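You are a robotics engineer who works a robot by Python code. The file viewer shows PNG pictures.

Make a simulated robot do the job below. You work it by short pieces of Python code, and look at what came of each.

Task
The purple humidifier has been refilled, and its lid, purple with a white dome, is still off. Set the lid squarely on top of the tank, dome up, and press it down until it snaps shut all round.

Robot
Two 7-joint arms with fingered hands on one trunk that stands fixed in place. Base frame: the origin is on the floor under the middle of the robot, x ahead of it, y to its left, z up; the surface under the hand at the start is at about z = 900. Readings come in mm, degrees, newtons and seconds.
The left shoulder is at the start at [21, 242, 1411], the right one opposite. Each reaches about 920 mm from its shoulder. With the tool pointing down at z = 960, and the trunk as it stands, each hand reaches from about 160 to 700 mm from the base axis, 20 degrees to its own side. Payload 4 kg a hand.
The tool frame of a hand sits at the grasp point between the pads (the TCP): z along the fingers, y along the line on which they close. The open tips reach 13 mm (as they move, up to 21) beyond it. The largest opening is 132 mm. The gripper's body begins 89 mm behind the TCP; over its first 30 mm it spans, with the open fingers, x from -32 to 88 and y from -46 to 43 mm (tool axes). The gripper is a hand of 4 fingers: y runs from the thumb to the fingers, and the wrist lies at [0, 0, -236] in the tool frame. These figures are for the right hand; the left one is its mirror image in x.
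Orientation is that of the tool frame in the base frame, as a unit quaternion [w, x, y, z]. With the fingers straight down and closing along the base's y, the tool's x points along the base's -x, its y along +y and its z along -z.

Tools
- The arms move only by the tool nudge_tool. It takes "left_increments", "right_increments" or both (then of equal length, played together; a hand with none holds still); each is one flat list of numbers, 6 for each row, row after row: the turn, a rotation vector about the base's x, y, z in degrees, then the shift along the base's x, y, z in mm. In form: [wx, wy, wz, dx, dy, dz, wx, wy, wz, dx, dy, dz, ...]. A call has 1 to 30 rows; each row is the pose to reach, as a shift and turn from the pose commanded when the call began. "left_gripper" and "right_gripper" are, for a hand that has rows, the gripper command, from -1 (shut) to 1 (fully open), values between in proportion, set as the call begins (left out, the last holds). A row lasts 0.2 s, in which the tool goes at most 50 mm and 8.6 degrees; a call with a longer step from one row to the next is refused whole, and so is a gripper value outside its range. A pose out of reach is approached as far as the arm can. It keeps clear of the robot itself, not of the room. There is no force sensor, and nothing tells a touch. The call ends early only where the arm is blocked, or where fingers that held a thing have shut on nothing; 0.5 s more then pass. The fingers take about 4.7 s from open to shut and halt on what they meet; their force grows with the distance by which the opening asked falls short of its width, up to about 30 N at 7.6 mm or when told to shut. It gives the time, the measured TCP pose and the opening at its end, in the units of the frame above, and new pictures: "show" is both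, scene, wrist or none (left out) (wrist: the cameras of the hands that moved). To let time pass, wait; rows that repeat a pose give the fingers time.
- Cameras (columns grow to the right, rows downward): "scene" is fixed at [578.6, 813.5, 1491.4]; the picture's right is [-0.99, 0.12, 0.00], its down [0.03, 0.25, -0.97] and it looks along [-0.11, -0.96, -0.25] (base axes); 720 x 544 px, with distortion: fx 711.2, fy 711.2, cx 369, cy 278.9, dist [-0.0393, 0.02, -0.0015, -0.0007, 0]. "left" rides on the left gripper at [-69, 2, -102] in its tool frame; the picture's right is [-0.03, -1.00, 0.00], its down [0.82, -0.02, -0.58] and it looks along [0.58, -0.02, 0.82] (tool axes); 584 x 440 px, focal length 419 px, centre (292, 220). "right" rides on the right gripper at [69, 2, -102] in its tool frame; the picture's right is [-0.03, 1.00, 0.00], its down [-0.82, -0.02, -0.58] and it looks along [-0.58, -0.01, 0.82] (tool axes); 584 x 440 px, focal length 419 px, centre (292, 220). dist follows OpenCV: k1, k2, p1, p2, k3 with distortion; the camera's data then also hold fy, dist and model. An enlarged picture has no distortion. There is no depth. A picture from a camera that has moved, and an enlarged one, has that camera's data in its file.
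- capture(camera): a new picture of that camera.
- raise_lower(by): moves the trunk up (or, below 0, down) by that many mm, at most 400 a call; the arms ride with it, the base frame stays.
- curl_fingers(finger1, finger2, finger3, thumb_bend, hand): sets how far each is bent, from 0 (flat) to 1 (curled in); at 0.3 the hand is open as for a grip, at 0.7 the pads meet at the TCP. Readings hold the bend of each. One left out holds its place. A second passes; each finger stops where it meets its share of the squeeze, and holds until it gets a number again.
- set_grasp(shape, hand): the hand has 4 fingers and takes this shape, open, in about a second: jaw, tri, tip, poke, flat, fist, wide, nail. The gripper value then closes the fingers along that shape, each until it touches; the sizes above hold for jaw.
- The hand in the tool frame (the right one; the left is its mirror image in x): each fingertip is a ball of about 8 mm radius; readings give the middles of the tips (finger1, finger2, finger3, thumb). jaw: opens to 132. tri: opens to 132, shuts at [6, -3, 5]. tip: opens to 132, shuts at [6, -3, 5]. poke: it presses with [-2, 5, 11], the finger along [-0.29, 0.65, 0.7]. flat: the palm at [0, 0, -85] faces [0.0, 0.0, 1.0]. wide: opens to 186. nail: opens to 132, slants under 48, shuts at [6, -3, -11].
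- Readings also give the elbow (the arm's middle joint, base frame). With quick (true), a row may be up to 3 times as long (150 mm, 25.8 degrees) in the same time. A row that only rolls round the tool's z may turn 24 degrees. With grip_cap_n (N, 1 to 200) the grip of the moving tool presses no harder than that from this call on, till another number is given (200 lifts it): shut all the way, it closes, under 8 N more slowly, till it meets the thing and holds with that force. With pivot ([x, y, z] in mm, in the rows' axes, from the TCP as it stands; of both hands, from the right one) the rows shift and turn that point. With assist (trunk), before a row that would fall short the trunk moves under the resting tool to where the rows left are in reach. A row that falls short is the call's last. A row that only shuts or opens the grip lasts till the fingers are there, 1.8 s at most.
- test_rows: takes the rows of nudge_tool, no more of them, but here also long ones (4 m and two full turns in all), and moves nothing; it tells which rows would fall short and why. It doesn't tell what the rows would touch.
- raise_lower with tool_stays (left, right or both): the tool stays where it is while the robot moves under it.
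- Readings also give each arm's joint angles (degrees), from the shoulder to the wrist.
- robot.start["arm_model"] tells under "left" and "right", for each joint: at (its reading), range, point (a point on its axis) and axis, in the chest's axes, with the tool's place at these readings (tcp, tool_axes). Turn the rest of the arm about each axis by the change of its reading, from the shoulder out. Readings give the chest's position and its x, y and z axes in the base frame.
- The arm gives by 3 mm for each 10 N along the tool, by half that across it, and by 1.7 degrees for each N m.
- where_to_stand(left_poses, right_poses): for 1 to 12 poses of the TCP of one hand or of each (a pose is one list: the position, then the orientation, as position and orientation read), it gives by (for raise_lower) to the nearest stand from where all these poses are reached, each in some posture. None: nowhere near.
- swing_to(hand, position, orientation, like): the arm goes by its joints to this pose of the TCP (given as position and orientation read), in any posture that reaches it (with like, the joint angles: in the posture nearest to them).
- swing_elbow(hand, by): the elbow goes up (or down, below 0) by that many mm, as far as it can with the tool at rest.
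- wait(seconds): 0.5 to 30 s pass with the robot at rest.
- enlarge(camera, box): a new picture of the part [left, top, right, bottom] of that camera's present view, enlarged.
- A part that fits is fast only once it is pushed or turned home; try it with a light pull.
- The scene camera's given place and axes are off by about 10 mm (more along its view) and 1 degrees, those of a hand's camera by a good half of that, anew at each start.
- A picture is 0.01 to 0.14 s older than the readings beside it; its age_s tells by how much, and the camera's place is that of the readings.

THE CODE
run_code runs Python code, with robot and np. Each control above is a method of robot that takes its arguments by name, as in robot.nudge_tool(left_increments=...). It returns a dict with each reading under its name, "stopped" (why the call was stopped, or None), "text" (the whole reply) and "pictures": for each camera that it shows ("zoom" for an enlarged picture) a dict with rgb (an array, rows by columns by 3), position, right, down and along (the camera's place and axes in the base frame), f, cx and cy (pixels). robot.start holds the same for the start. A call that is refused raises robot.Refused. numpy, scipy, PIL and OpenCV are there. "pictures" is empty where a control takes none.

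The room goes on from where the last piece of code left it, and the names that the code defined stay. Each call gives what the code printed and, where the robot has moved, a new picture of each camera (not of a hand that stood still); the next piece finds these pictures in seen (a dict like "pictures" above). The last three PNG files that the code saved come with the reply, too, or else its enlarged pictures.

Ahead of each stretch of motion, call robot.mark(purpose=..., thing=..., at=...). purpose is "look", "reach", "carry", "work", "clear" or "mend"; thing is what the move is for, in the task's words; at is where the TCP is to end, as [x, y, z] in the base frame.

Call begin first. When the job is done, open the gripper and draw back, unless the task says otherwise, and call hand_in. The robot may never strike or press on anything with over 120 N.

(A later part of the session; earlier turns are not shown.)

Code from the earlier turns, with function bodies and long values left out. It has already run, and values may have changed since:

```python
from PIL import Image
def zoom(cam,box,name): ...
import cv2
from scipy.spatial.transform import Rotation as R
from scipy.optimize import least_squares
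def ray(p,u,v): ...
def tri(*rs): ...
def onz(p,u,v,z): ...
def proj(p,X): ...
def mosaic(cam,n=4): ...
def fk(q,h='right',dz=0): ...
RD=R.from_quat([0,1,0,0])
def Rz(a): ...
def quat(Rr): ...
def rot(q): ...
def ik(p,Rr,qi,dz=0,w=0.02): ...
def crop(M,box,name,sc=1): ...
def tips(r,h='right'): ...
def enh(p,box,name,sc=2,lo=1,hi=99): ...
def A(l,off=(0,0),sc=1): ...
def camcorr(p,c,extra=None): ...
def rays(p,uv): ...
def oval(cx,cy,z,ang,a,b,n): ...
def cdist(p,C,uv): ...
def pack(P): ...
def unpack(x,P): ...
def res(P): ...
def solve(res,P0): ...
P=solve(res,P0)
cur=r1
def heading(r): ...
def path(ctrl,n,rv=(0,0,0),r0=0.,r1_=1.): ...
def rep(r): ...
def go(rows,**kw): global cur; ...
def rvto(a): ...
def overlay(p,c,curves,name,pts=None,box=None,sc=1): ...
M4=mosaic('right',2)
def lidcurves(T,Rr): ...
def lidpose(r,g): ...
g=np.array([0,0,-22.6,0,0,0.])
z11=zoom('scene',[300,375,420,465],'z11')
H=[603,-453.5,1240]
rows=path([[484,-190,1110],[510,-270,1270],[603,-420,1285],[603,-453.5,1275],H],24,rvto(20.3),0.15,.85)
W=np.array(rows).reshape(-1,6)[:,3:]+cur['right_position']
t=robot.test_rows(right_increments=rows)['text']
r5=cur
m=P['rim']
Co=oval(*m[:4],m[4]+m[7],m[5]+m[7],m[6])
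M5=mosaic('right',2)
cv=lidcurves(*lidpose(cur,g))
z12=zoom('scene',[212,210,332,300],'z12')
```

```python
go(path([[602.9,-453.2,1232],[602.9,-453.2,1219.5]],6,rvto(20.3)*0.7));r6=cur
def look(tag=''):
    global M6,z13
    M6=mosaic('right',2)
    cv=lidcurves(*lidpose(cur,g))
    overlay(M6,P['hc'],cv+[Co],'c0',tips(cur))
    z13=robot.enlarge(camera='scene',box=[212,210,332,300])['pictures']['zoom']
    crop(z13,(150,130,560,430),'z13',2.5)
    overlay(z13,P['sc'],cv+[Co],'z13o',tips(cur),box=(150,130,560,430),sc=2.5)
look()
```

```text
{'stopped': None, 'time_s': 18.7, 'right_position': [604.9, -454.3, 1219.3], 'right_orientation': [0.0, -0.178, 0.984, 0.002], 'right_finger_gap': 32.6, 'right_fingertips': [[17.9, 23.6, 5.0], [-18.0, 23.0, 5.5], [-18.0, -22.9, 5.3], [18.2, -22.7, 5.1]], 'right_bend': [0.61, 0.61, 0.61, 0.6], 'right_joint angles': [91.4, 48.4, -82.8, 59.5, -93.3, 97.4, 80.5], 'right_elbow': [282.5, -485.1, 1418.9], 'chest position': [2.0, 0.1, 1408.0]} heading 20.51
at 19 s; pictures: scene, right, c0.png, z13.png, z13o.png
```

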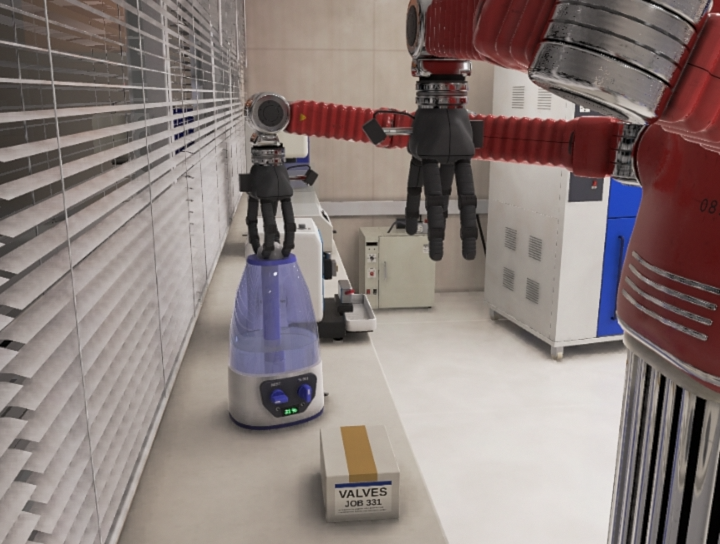

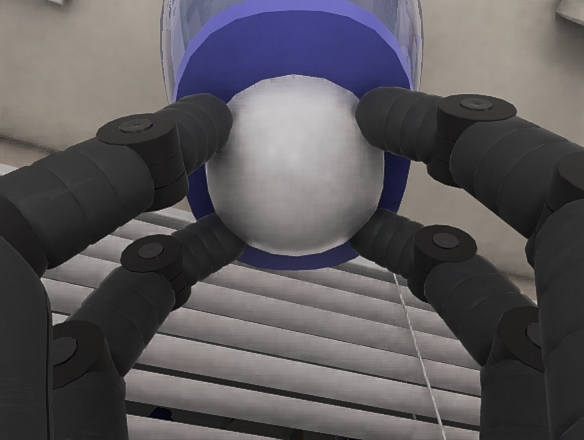

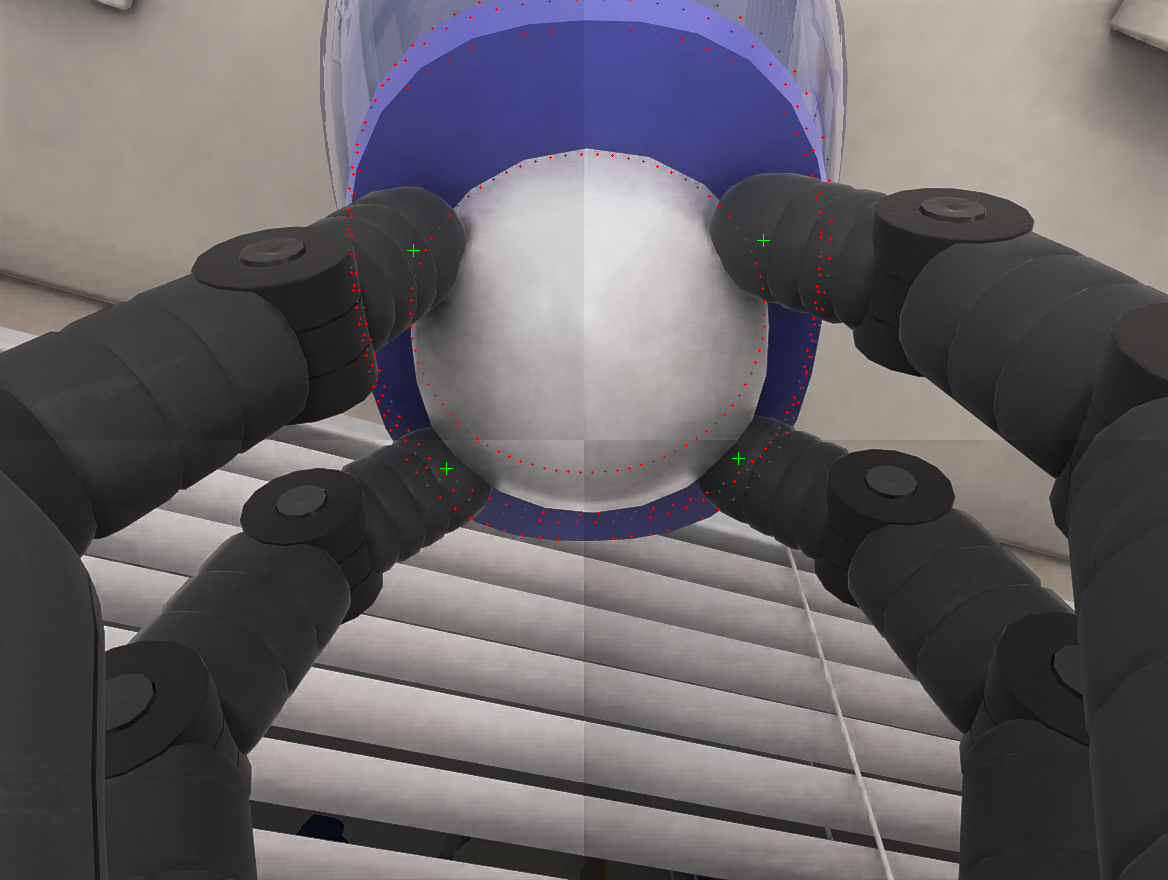

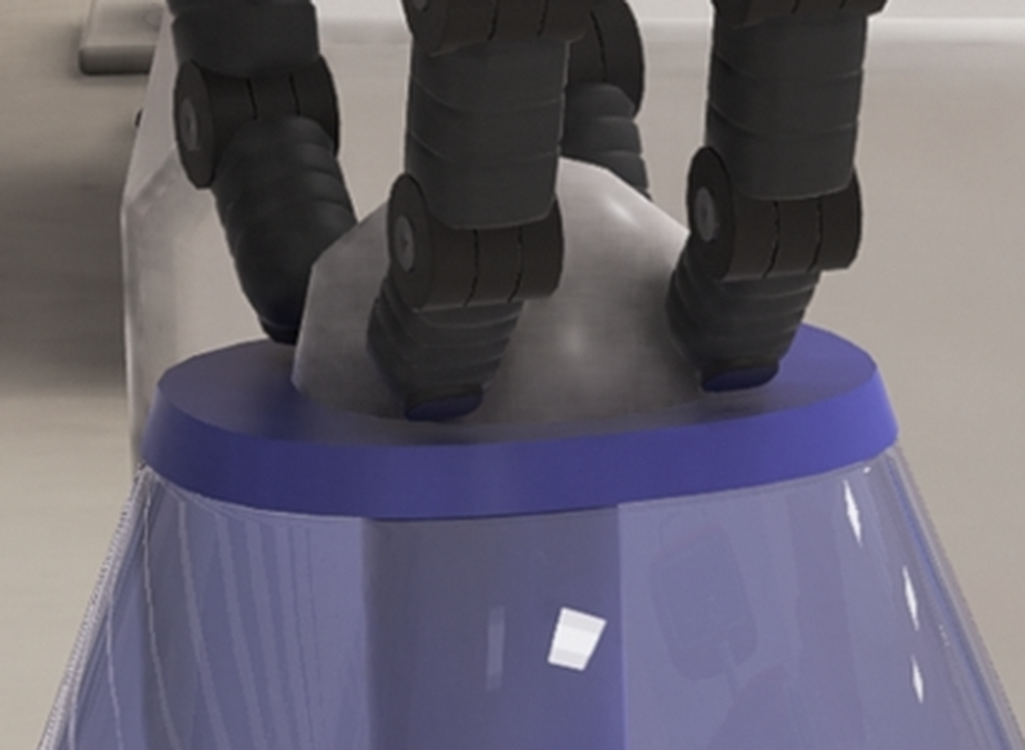

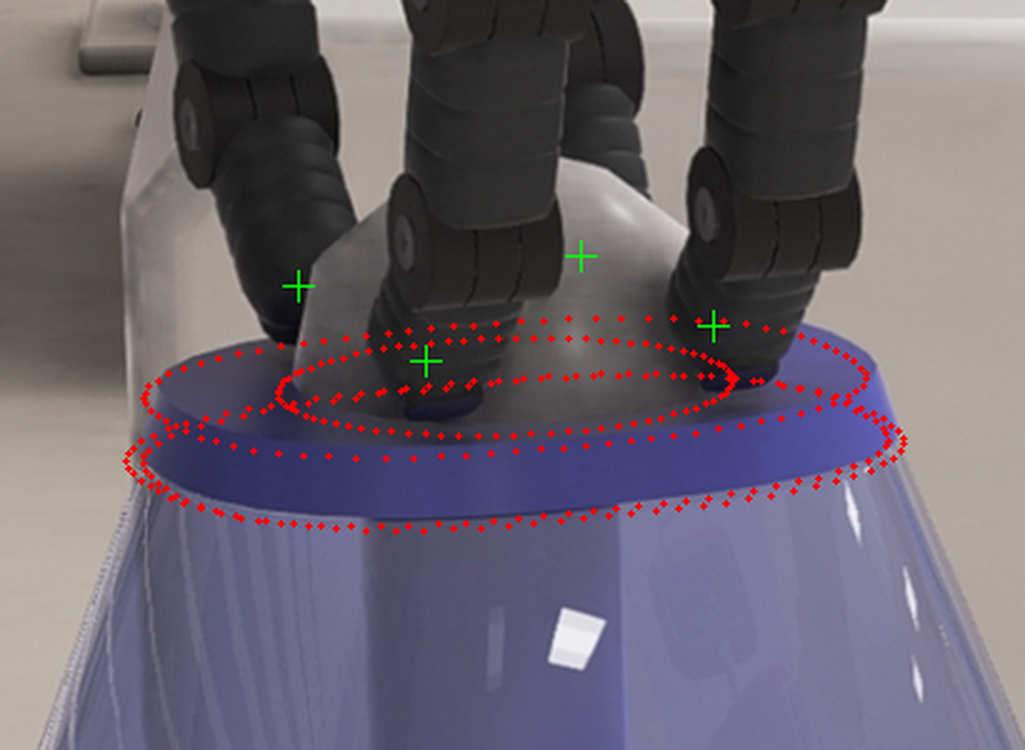

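```python
zA=z13
robot.mark(purpose='work',thing='purple lid, pressed until it snaps shut',at=[603,-453.5,1215])
rows=[]
for d in [1.5,3.5,6,8.5,10.5,12,13]: rows+=[0,0,0,0,0,-d]
go(rows);r7=cur
look()
```

```text
{'stopped': None, 'time_s': 20.5, 'right_position': [603.3, -453.7, 1219.2], 'right_orientation': [0.005, -0.179, 0.984, 0.0], 'right_finger_gap': 33.2, 'right_fingertips': [[17.6, 23.3, 5.1], [-17.8, 22.6, 3.9], [-18.0, -24.5, 4.4], [19.1, -22.8, 4.1]], 'right_bend': [0.61, 0.61, 0.61, 0.6], 'right_joint angles': [91.0, 48.7, -82.6, 60.0, -93.4, 96.7, 80.7], 'right_elbow': [276.8, -486.6, 1418.6], 'chest position': [0.7, -0.5, 1407.1]} heading 20.62
at 20 s; pictures: scene, c0.png, z13.png, z13o.png
```

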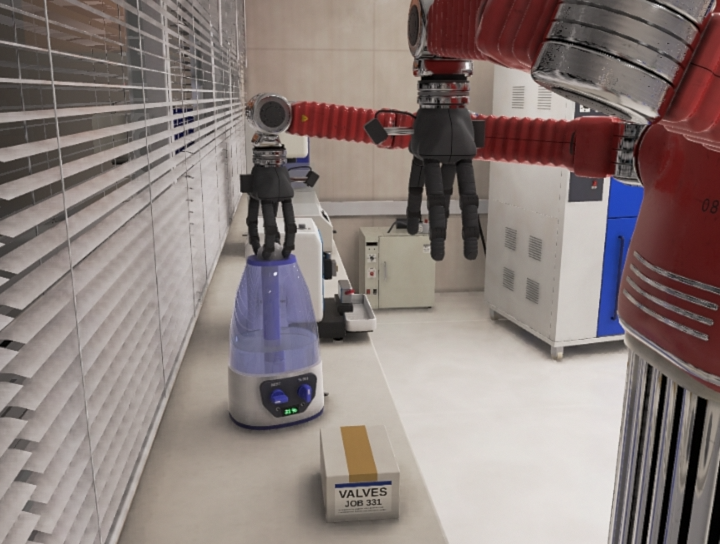

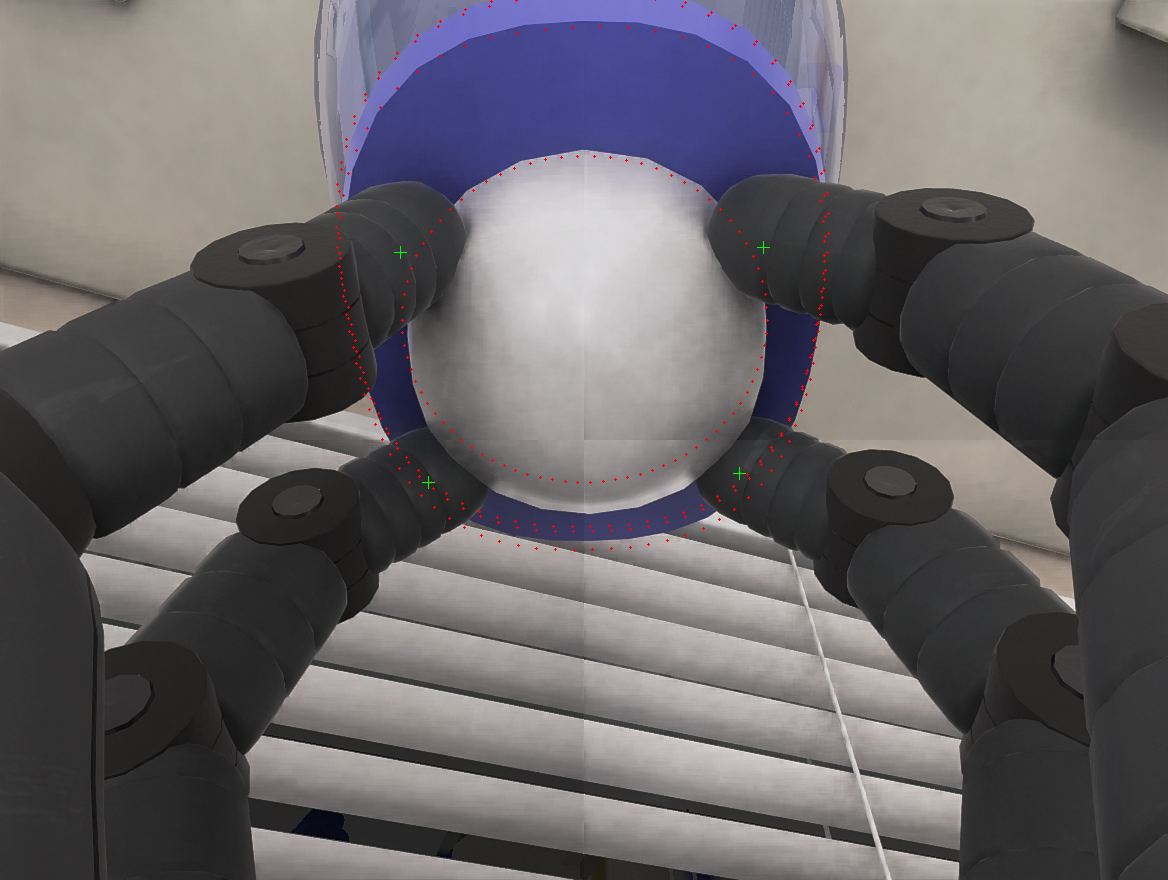

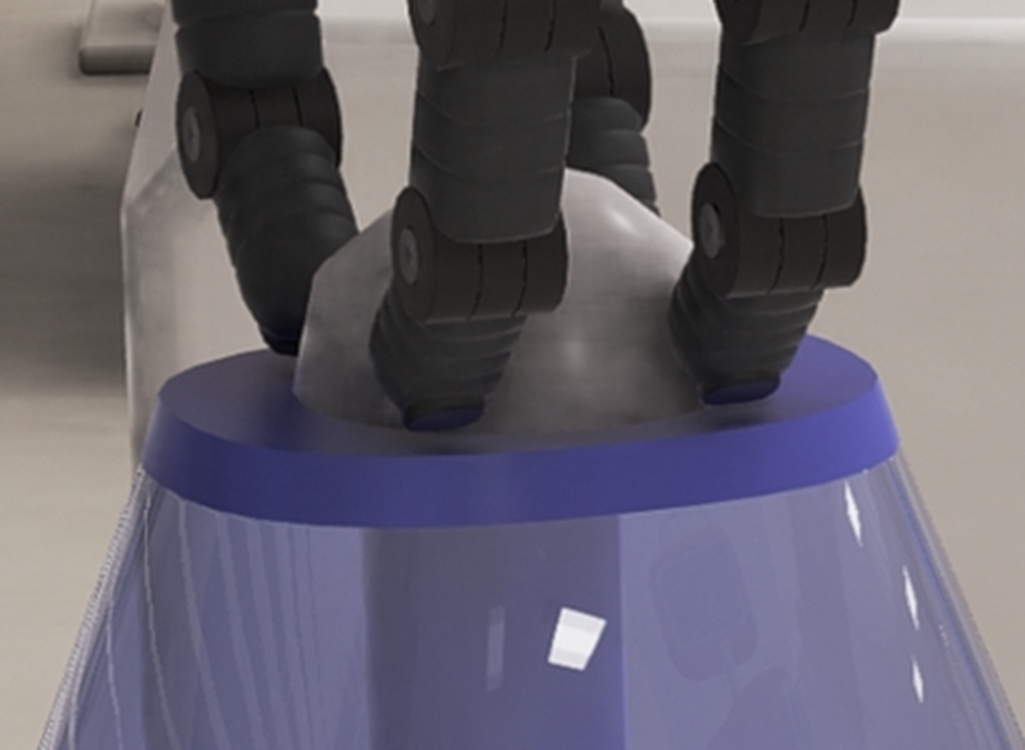

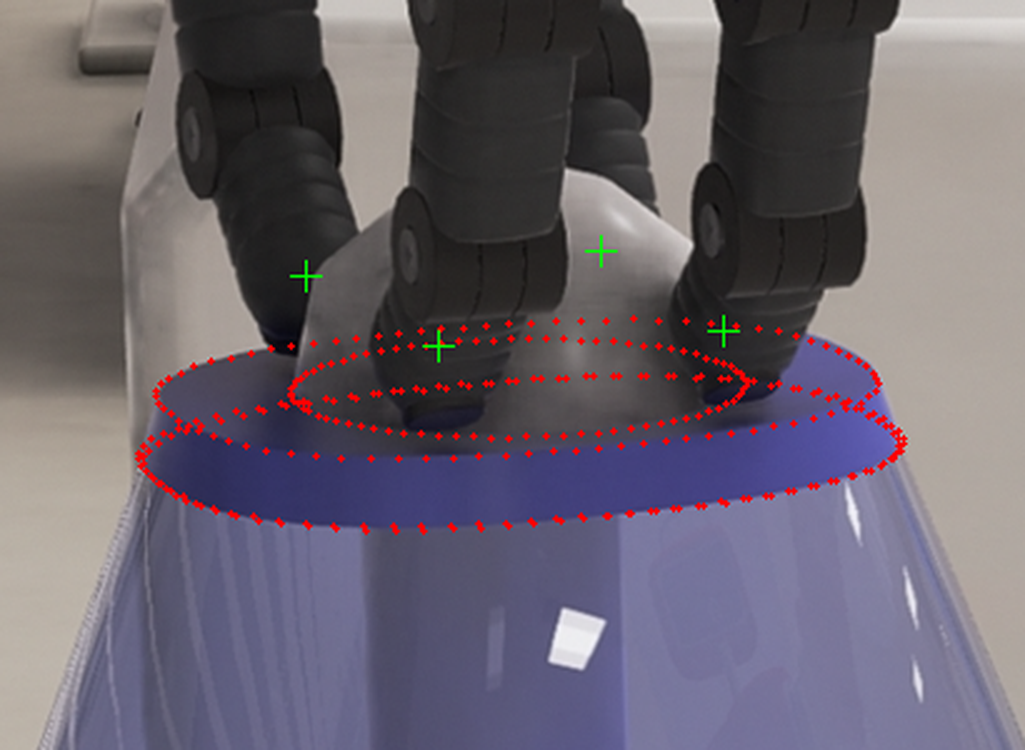

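```python
zB=z13
robot.mark(purpose='work',thing='purple lid, light pull to check the snap',at=[603,-453.5,1221])
rows=[]
for d in [3,7,11,13.5,14.5]: rows+=[0,0,0,0,0,d]
go(rows);r8=cur
look()
```

```text
{'stopped': None, 'time_s': 21.7, 'right_position': [603.6, -454.0, 1219.7], 'right_orientation': [-0.002, -0.179, 0.984, 0.0], 'right_finger_gap': 32.9, 'right_fingertips': [[18.9, 24.4, 4.8], [-17.1, 23.8, 4.8], [-18.4, -23.6, 5.8], [19.1, -22.8, 4.1]], 'right_bend': [0.61, 0.61, 0.61, 0.6], 'right_joint angles': [91.3, 48.4, -82.7, 59.7, -93.4, 97.5, 80.6], 'right_elbow': [279.6, -485.4, 1416.1], 'chest position': [2.1, -0.7, 1406.3]} heading 20.62
at 22 s; pictures: scene, c0.png, z13.png, z13o.png
```

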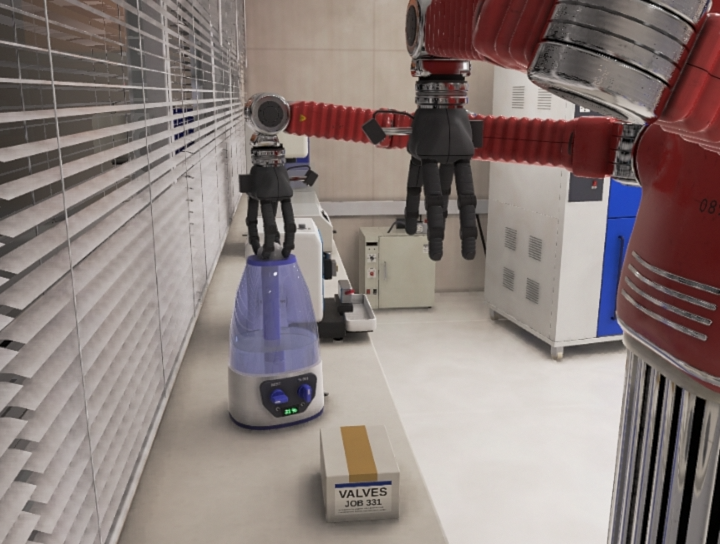

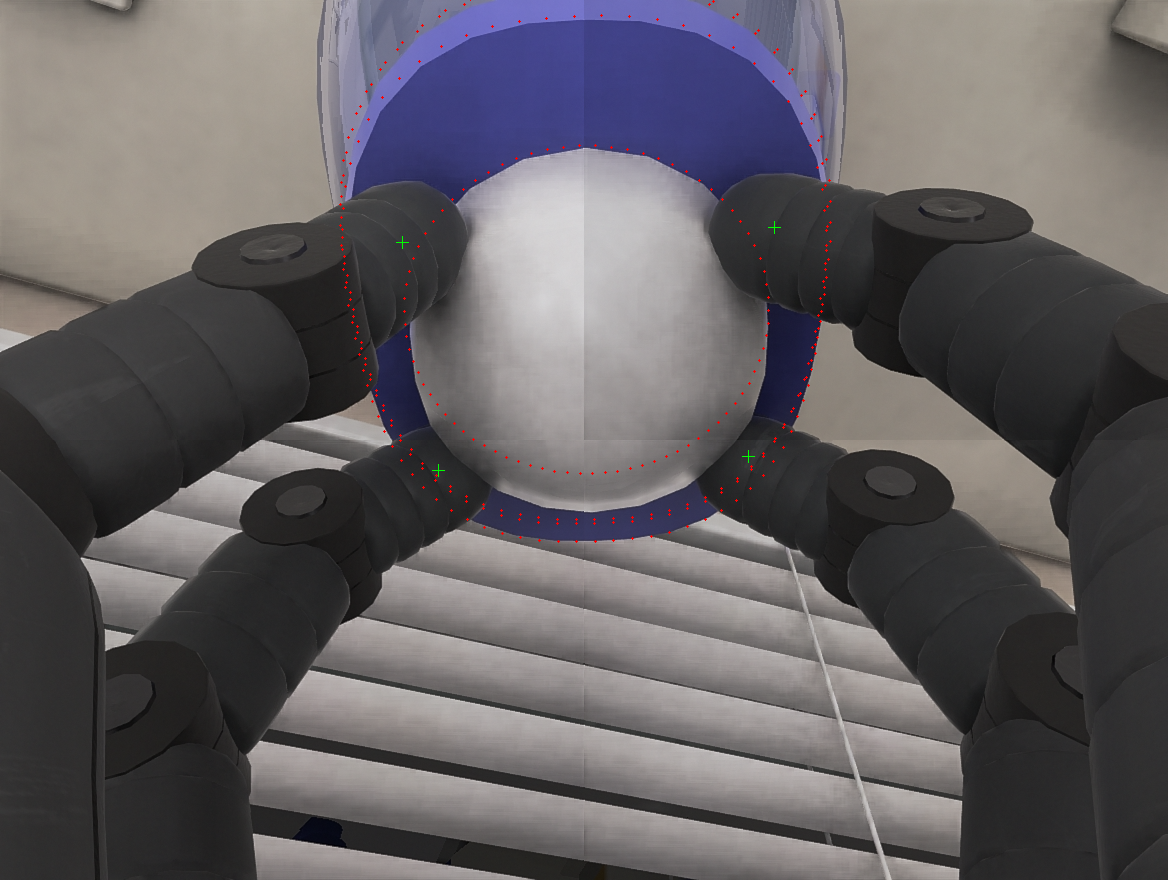

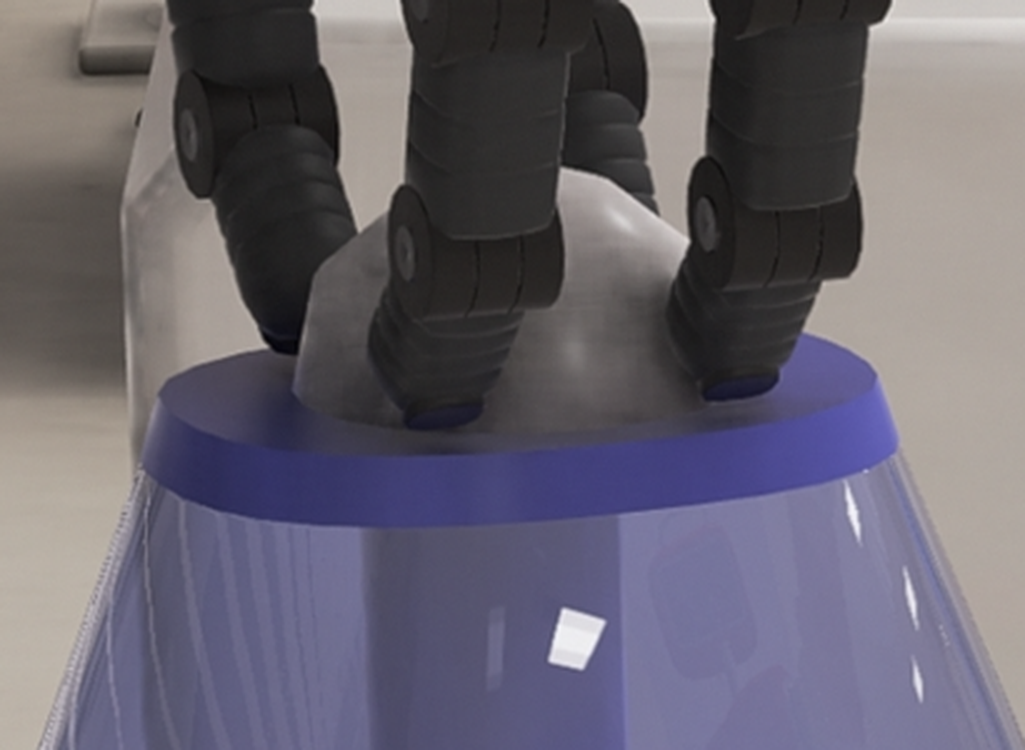

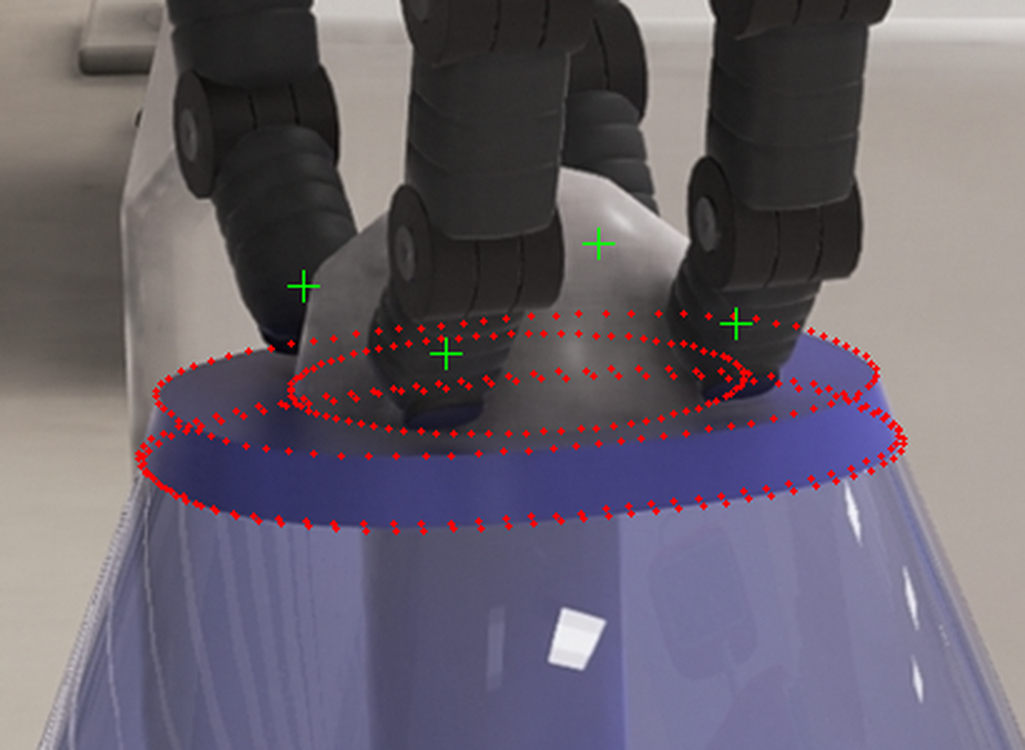

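```python
zC=z13
go([0,0,0,0,0,1, 0,0,0,0,0,2.]);r9=cur
look()
def shift(a,b,box):
    f=lambda p:cv2.GaussianBlur(cv2.cvtColor(p['rgb'][box[1]:box[3],box[0]:box[2]],cv2.COLOR_RGB2GRAY).astype(np.float32),(0,0),1.5)
    w=np.eye(2,3,dtype=np.float32)
    _,w=cv2.findTransformECC(f(a),f(b),w,cv2.MOTION_TRANSLATION)
    return (w[:,2]*0.304).round(2)
for nm,z in [('before press',zA),('pull 1',zC),('pull 2',z13)]:
    print(nm,'lid L',shift(zB,z,(207,262,250,300)),'lid R',shift(zB,z,(478,258,515,300)),'tank',shift(zB,z,(360,365,405,405)))
```

```text
{'stopped': None, 'time_s': 23.2, 'right_position': [602.1, -454.0, 1223.1], 'right_orientation': [-0.001, -0.178, 0.984, 0.001], 'right_finger_gap': 32.9, 'right_fingertips': [[18.9, 24.4, 4.8], [-17.1, 23.8, 4.8], [-18.4, -23.6, 5.8], [19.1, -22.8, 4.1]], 'right_bend': [0.61, 0.61, 0.61, 0.6], 'right_joint angles': [91.6, 48.4, -82.6, 59.6, -93.3, 97.8, 80.6], 'right_elbow': [279.3, -485.3, 1419.0], 'chest position': [1.9, -0.6, 1406.4]} heading 20.51
before press lid L [-0.07 -1.2 ] lid R [-0.19 -1.28] tank [-0.01  0.01]
pull 1 lid L [ 0.15 -0.05] lid R [-0.08  0.02] tank [-0.01 -0.  ]
pull 2 lid L [ 0.2 -3.6] lid R [ 0.23 -3.7 ] tank [-0.01  0.  ]
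at 23 s; pictures: scene, right, c0.png, z13.png, z13o.png
```

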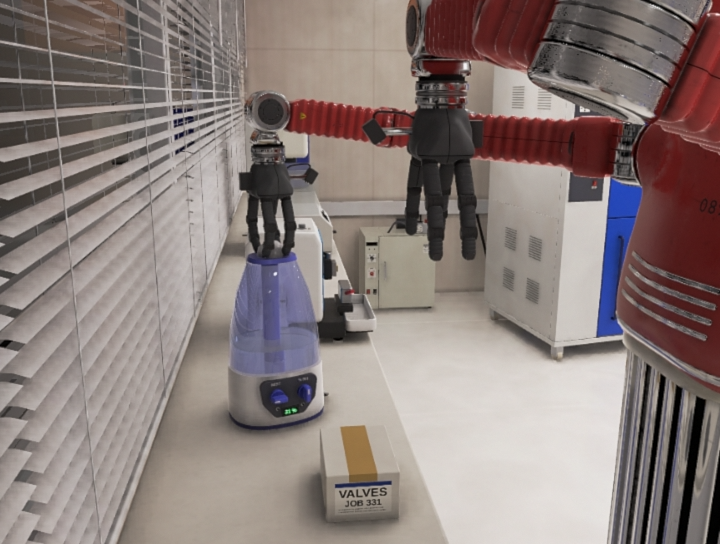

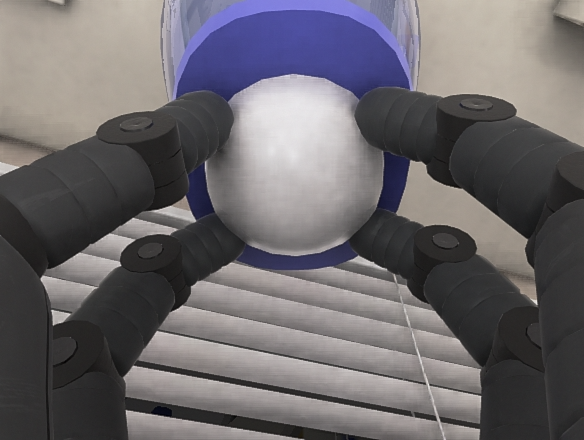

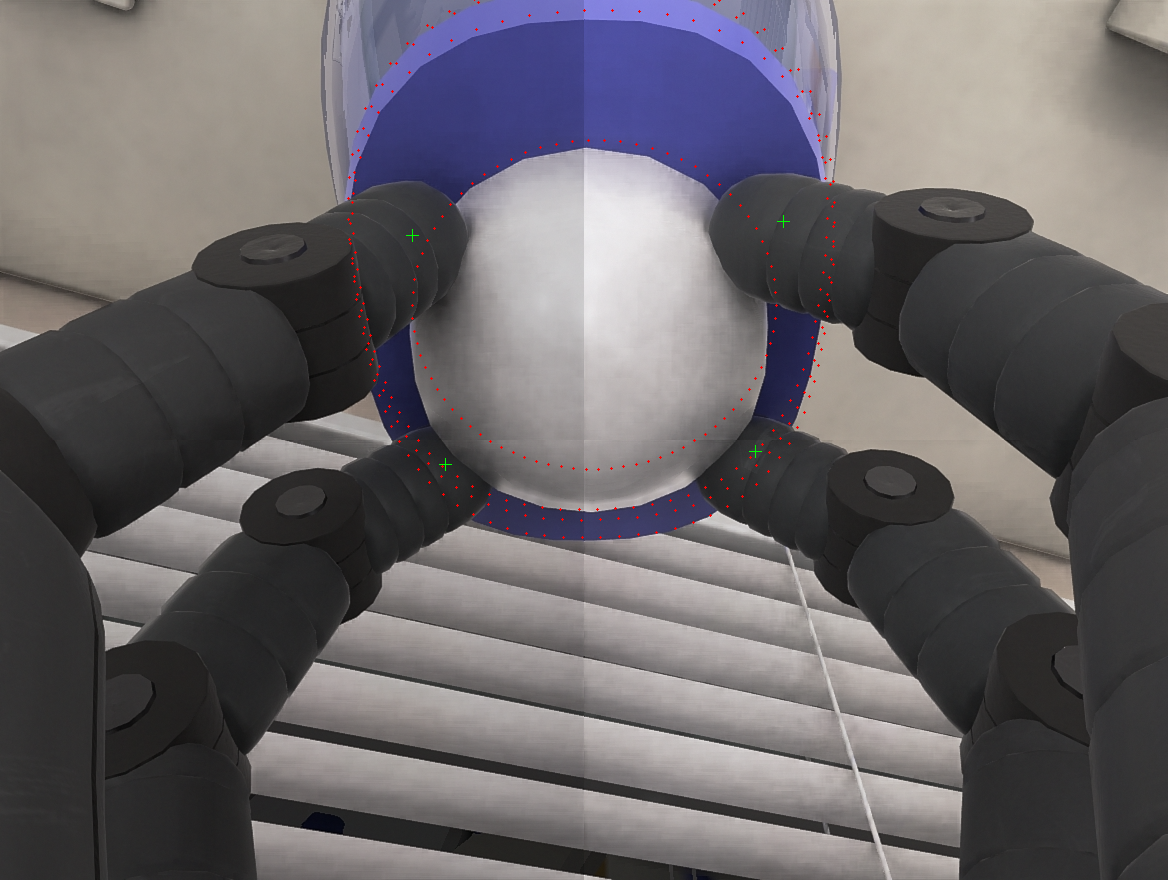

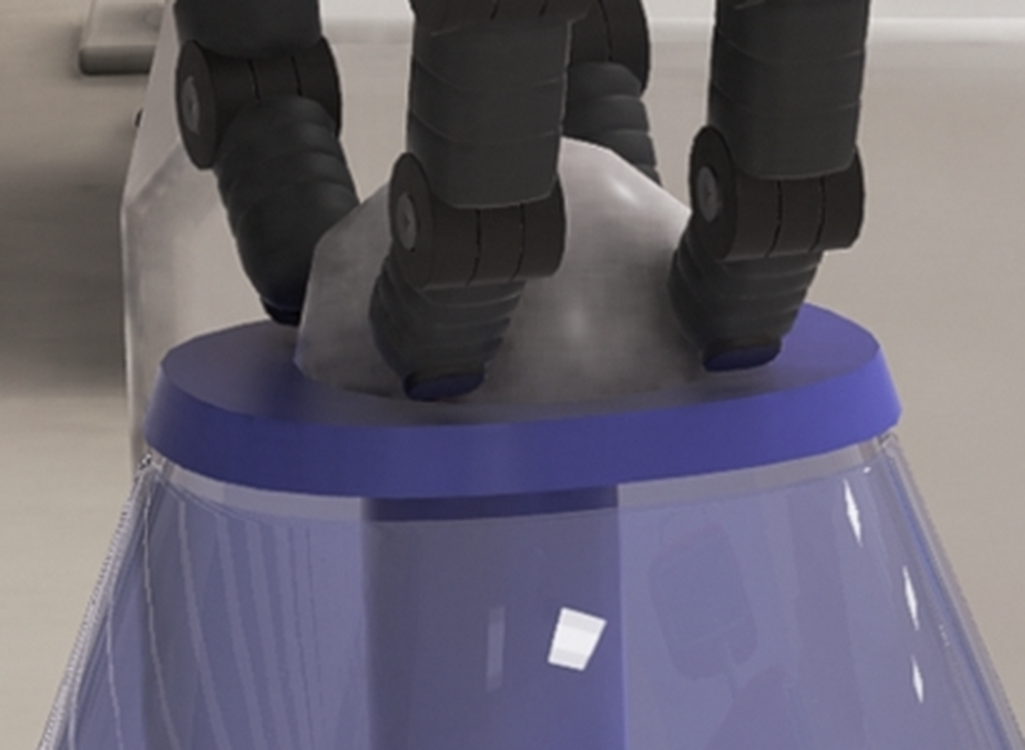

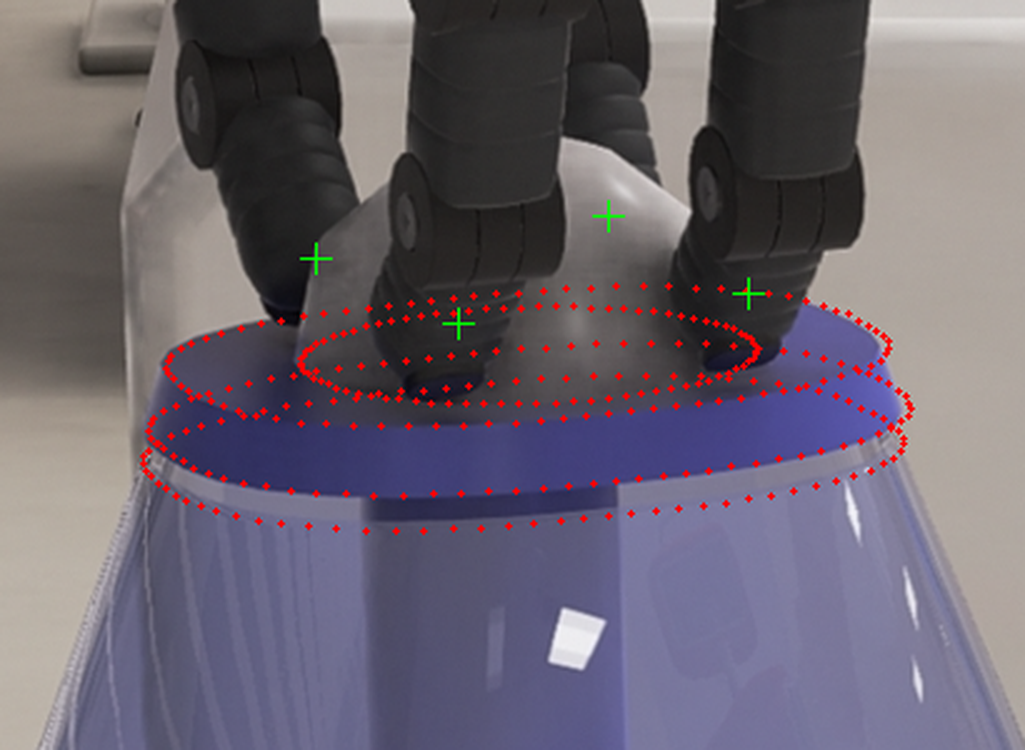

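```python
zD=z13
for nm,z in [('before press',zA),('press',zB),('pull 1',zC)]:
    out=[]
    for box in [(205,0,290,90),(300,0,400,90),(425,0,520,90),(207,255,250,292),(478,250,515,290)]:
        # rough start from the lid's own shift
        f=lambda p:cv2.GaussianBlur(cv2.cvtColor(p['rgb'],cv2.COLOR_RGB2GRAY).astype(np.float32),(0,0),1.2)
        a=f(zD)[box[1]:box[3],box[0]:box[2]]
        w=np.array([[1,0,box[0]],[0,1,box[1]+(8 if nm=='before press' else 12)]],np.float32)
        _,w=cv2.findTransformECC(np.minimum(a,90),np.minimum(f(z),90),w,cv2.MOTION_TRANSLATION)
        out.append(((w[:,2]-box[:2])*.304).round(2))
    print(nm,out)
for rr in [r5,r6,r7,r8,r9]: print(rr['time_s'],rr['chest position'],rr['chest axes'],rr['left_position'],rr['right_elbow'])
def gauge():
    return [robot.enlarge(camera='right',box=b)['pictures']['zoom']['rgb'] for b in ([244,45,341,118],[244,215,341,288])]
gfree=gauge()
Image.fromarray(np.hstack(gfree)).save('g.png')
```

```text
Traceback (most recent call last):
  File "code23", line 9, in <module>
    _,w=cv2.findTransformECC(np.minimum(a,90),np.minimum(f(z),90),w,cv2.MOTION_TRANSLATION)
        ~~~~~~~~~~~~~~~~~~~~^^^^^^^^^^^^^^^^^^^^^^^^^^^^^^^^^^^^^^^^^^^^^^^^^^^^^^^^^^^^^^^
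cv2.error: OpenCV(4.12.0) /io/opencv/modules/video/src/ecc.cpp:589: error: (-7:Iterations do not converge) The algorithm stopped before its convergence. The correlation is going to be minimized. Images may be uncorrelated or non-overlapped in function 'findTransformECC'
at 23 s; pictures: none, as the robot has not moved
```

```python
from scipy.ndimage import map_coordinates
def match(a,b,box,init=(0,0),sig=1.5,clip=255):
    f=lambda im:np.minimum(cv2.GaussianBlur(cv2.cvtColor(im,cv2.COLOR_RGB2GRAY).astype(np.float64),(0,0),sig),clip)
    a=f(a)[box[1]:box[3],box[0]:box[2]];b=f(b)
    Y,X=np.mgrid[box[1]:box[3],box[0]:box[2]]
    r=least_squares(lambda x:(x[2]*map_coordinates(b,[Y+x[1],X+x[0]],order=1)+x[3]-a).ravel(),[init[0]+.1,init[1]+.1,1,0])
    return r.x[:2]
for nm,z in [('before press',zA),('press',zB),('pull 1',zC)]:
    print(nm,[(match(zD['rgb'],z['rgb'],box,(0,8 if nm=='before press' else 12),clip=90)*.304).round(2) for box in [(305,40,395,130),(428,40,515,130),(207,255,250,292),(478,250,515,290)]])
for rr in [r5,r6,r7,r8,r9]: print(rr['time_s'],rr['chest position'],rr['chest axes'],rr['left_position'],rr['right_elbow'])
def gauge():
    return [robot.enlarge(camera='right',box=b)['pictures']['zoom']['rgb'] for b in ([244,45,341,118],[244,215,341,288])]
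gfree=gauge()
Image.fromarray(np.hstack(gfree)).save('g.png')
```

```text
before press [array([-0.25,  2.56]), array([-0.28,  2.49]), array([-0.33,  2.36]), array([-0.67,  3.34])]
press [array([0.58, 3.92]), array([0.75, 4.6 ]), array([-0.18,  3.58]), array([-0.7 ,  3.65])]
pull 1 [array([-0.17,  3.76]), array([-0.2 ,  3.77]), array([-0.13,  3.58]), array([0.  , 3.52])]
17.0 [2.2, -0.1, 1408.0] [[1.0, 0.0, -0.0046], [0.0, 1.0, 0.0001], [0.0046, -0.0001, 1.0]] [398.8, -7.0, 1324.8] [279.5, -484.7, 1430.1]
18.7 [2.0, 0.1, 1408.0] [[1.0, 0.0, -0.0045], [0.0, 1.0, -0.0001], [0.0045, 0.0001, 1.0]] [398.7, -6.8, 1324.8] [282.5, -485.1, 1418.9]
20.5 [0.7, -0.5, 1407.1] [[1.0, 0.0, -0.0033], [0.0, 1.0, -0.0007], [0.0033, 0.0007, 1.0]] [397.6, -5.7, 1325.1] [276.8, -486.6, 1418.6]
21.7 [2.1, -0.7, 1406.3] [[1.0, 0.0, -0.0049], [0.0, 1.0, 0.0001], [0.0049, -0.0001, 1.0]] [400.4, -7.0, 1324.2] [279.6, -485.4, 1416.1]
23.2 [1.9, -0.6, 1406.4] [[1.0, 0.0, -0.0047], [0.0, 1.0, 0.0001], [0.0047, -0.0001, 1.0]] [400.2, -6.9, 1324.0] [279.3, -485.3, 1419.0]
at 23 s; pictures: g.png
```

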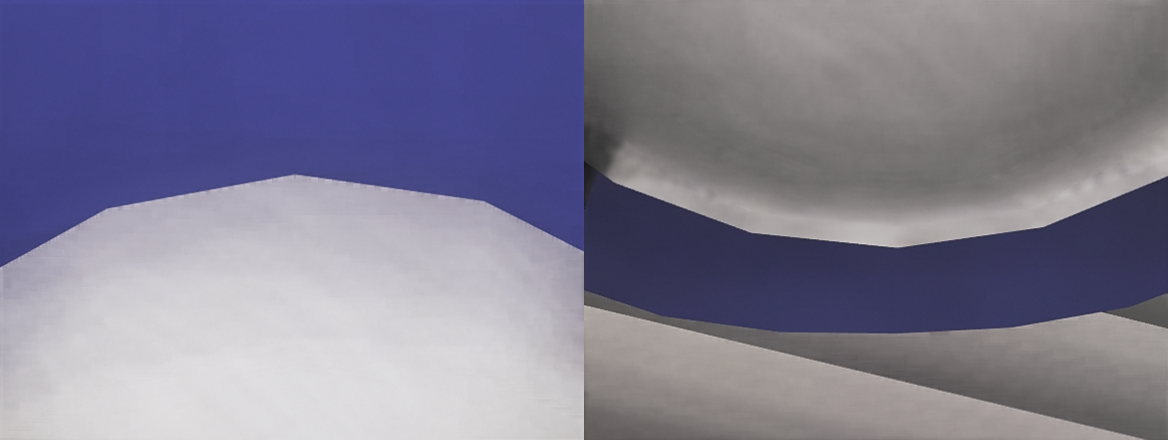

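```python
robot.mark(purpose='mend',thing='purple lid, lifted clear and set on the tank again',at=[603,-453.7,1220])
rows=[]
for d in [3,10,18,22,22,17,10,4,0,-2,-3.2]: rows+=[0,0,0,0,0,d]
go(rows);r10=cur
look()
def status():
    print('lid vs flush',[(match(zB['rgb'],z13['rgb'],box,(0,-2))*.304).round(2) for box in [(207,262,250,300),(478,258,515,300)]],'tank',shift(zB,z13,(360,365,405,405)))
    print('ecc',shift(zB,z13,(207,262,250,300)),shift(zB,z13,(478,258,515,300)))
    print(cur['chest axes'],cur['chest position'])
def gg():
    gn=gauge();print('gauge',match(gfree[0],gn[0],(30,140,550,280)).round(2),match(gfree[1],gn[1],(100,200,500,280)).round(2))
status();gg()
```

```text
{'stopped': None, 'time_s': 25.8, 'right_position': [603.5, -452.9, 1220.5], 'right_orientation': [0.0, -0.178, 0.984, 0.001], 'right_finger_gap': 32.9, 'right_fingertips': [[18.9, 24.4, 4.8], [-17.1, 23.8, 4.8], [-18.4, -23.6, 5.8], [19.1, -22.8, 4.1]], 'right_bend': [0.61, 0.61, 0.61, 0.6], 'right_joint angles': [91.5, 48.5, -83.6, 59.7, -92.8, 96.8, 80.7], 'right_elbow': [277.4, -488.8, 1423.9], 'chest position': [2.0, -0.9, 1410.0]} heading 20.51
lid vs flush [array([ 0.46, -1.17]), array([ 0.43, -1.14])] tank [-0.01  0.  ]
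ecc [ 0.48 -1.17] [ 0.38 -1.12]
[[1.0, 0.0, -0.0041], [0.0, 1.0, -0.0002], [0.0041, 0.0002, 1.0]] [2.0, -0.9, 1410.0]
gauge [-0.22  0.33] [-0.29  0.61]
at 26 s; pictures: scene, c0.png, z13.png, z13o.png
```

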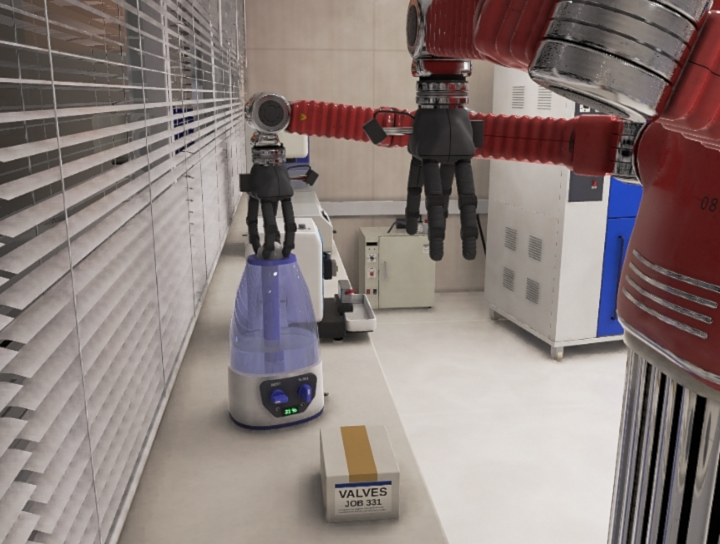

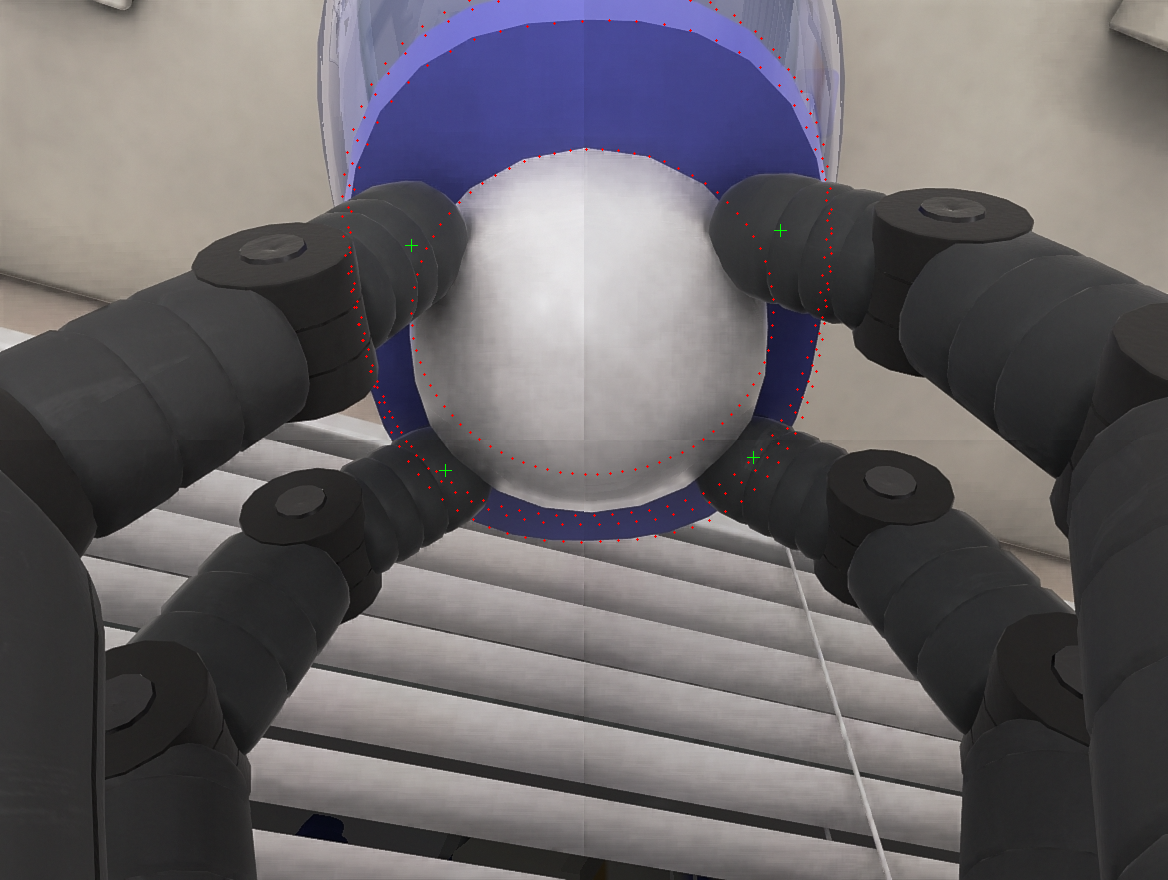

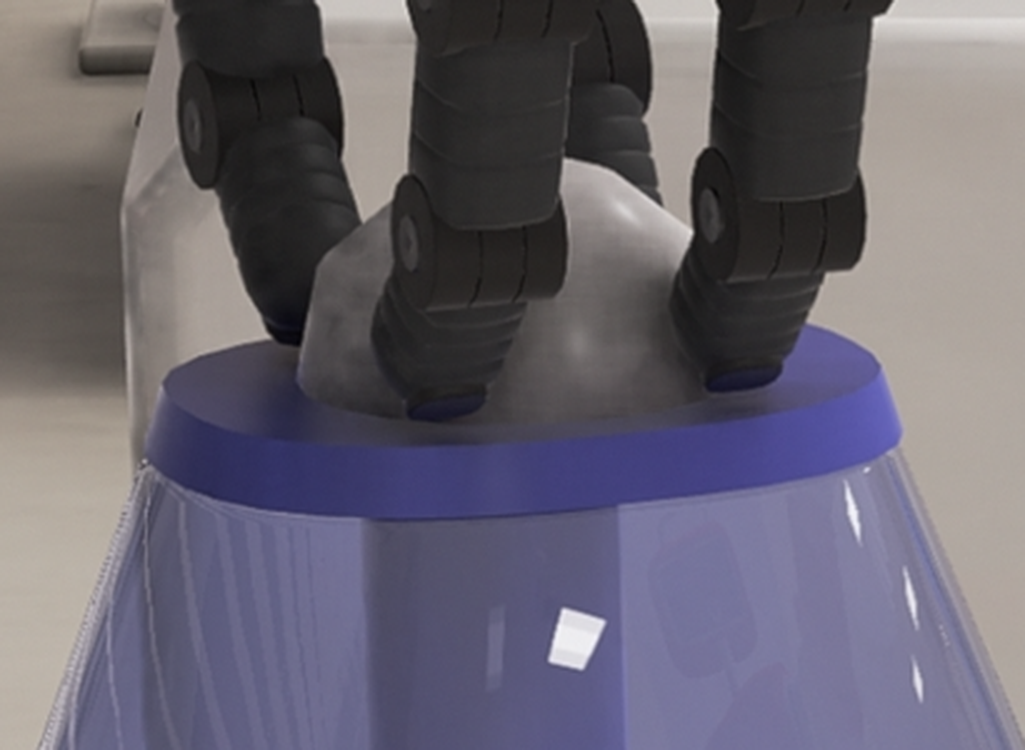

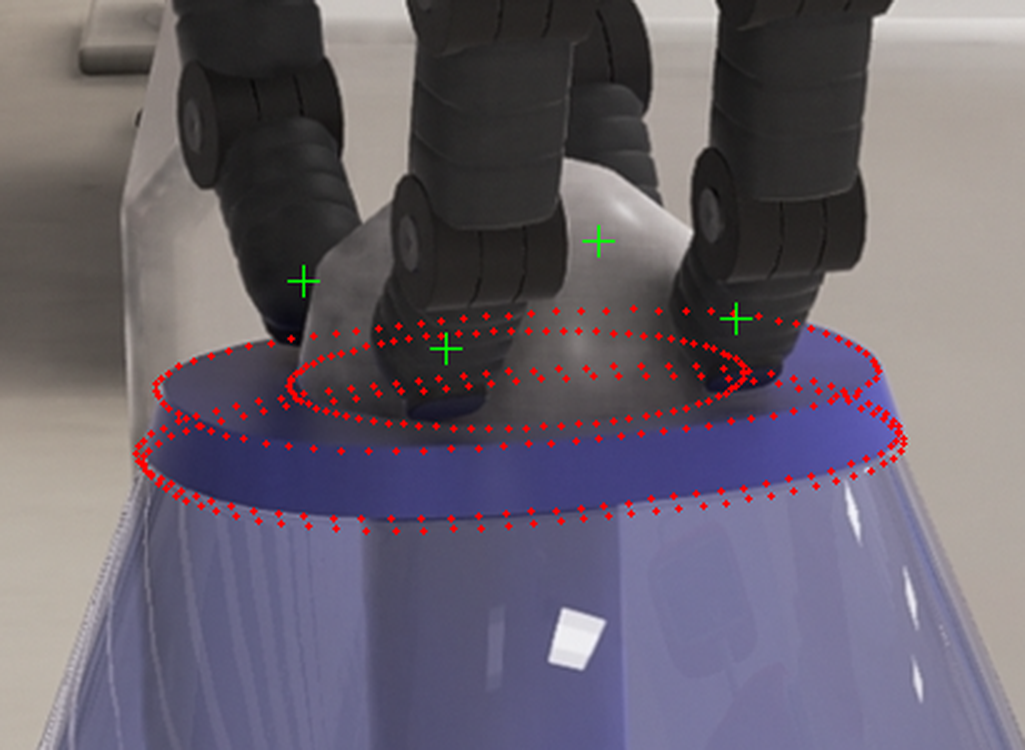

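```python
robot.mark(purpose='work',thing='purple lid, pressed until it snaps shut',at=[603,-453.5,1219])
rows=[]
for d in [1.5,4,7,10,12,13.3,14]: rows+=[0,0,0,0,0,-d]
go(rows);r11=cur
look();status();gg();zE=z13
```

```text
{'stopped': None, 'time_s': 27.2, 'right_position': [602.8, -452.5, 1218.9], 'right_orientation': [0.005, -0.177, 0.984, 0.001], 'right_finger_gap': 33.3, 'right_fingertips': [[18.1, 23.3, 5.2], [-18.1, 22.8, 4.0], [-18.0, -23.9, 4.6], [19.1, -22.8, 4.1]], 'right_bend': [0.61, 0.61, 0.61, 0.6], 'right_joint angles': [91.2, 48.6, -83.4, 59.8, -93.0, 96.2, 80.6], 'right_elbow': [280.0, -486.6, 1417.5], 'chest position': [0.3, -0.3, 1410.3]} heading 20.39
lid vs flush [array([ 0.07, -0.04]), array([-0.02, -0.02])] tank [-0.01  0.  ]
ecc [0.05 0.02] [-0.12 -0.07]
[[1.0, 0.0, -0.0028], [0.0, 1.0, -0.0008], [0.0028, 0.0008, 1.0]] [0.3, -0.3, 1410.3]
gauge [-6.64  3.82] [-5.25  4.36]
at 27 s; pictures: scene, c0.png, z13.png, z13o.png
```

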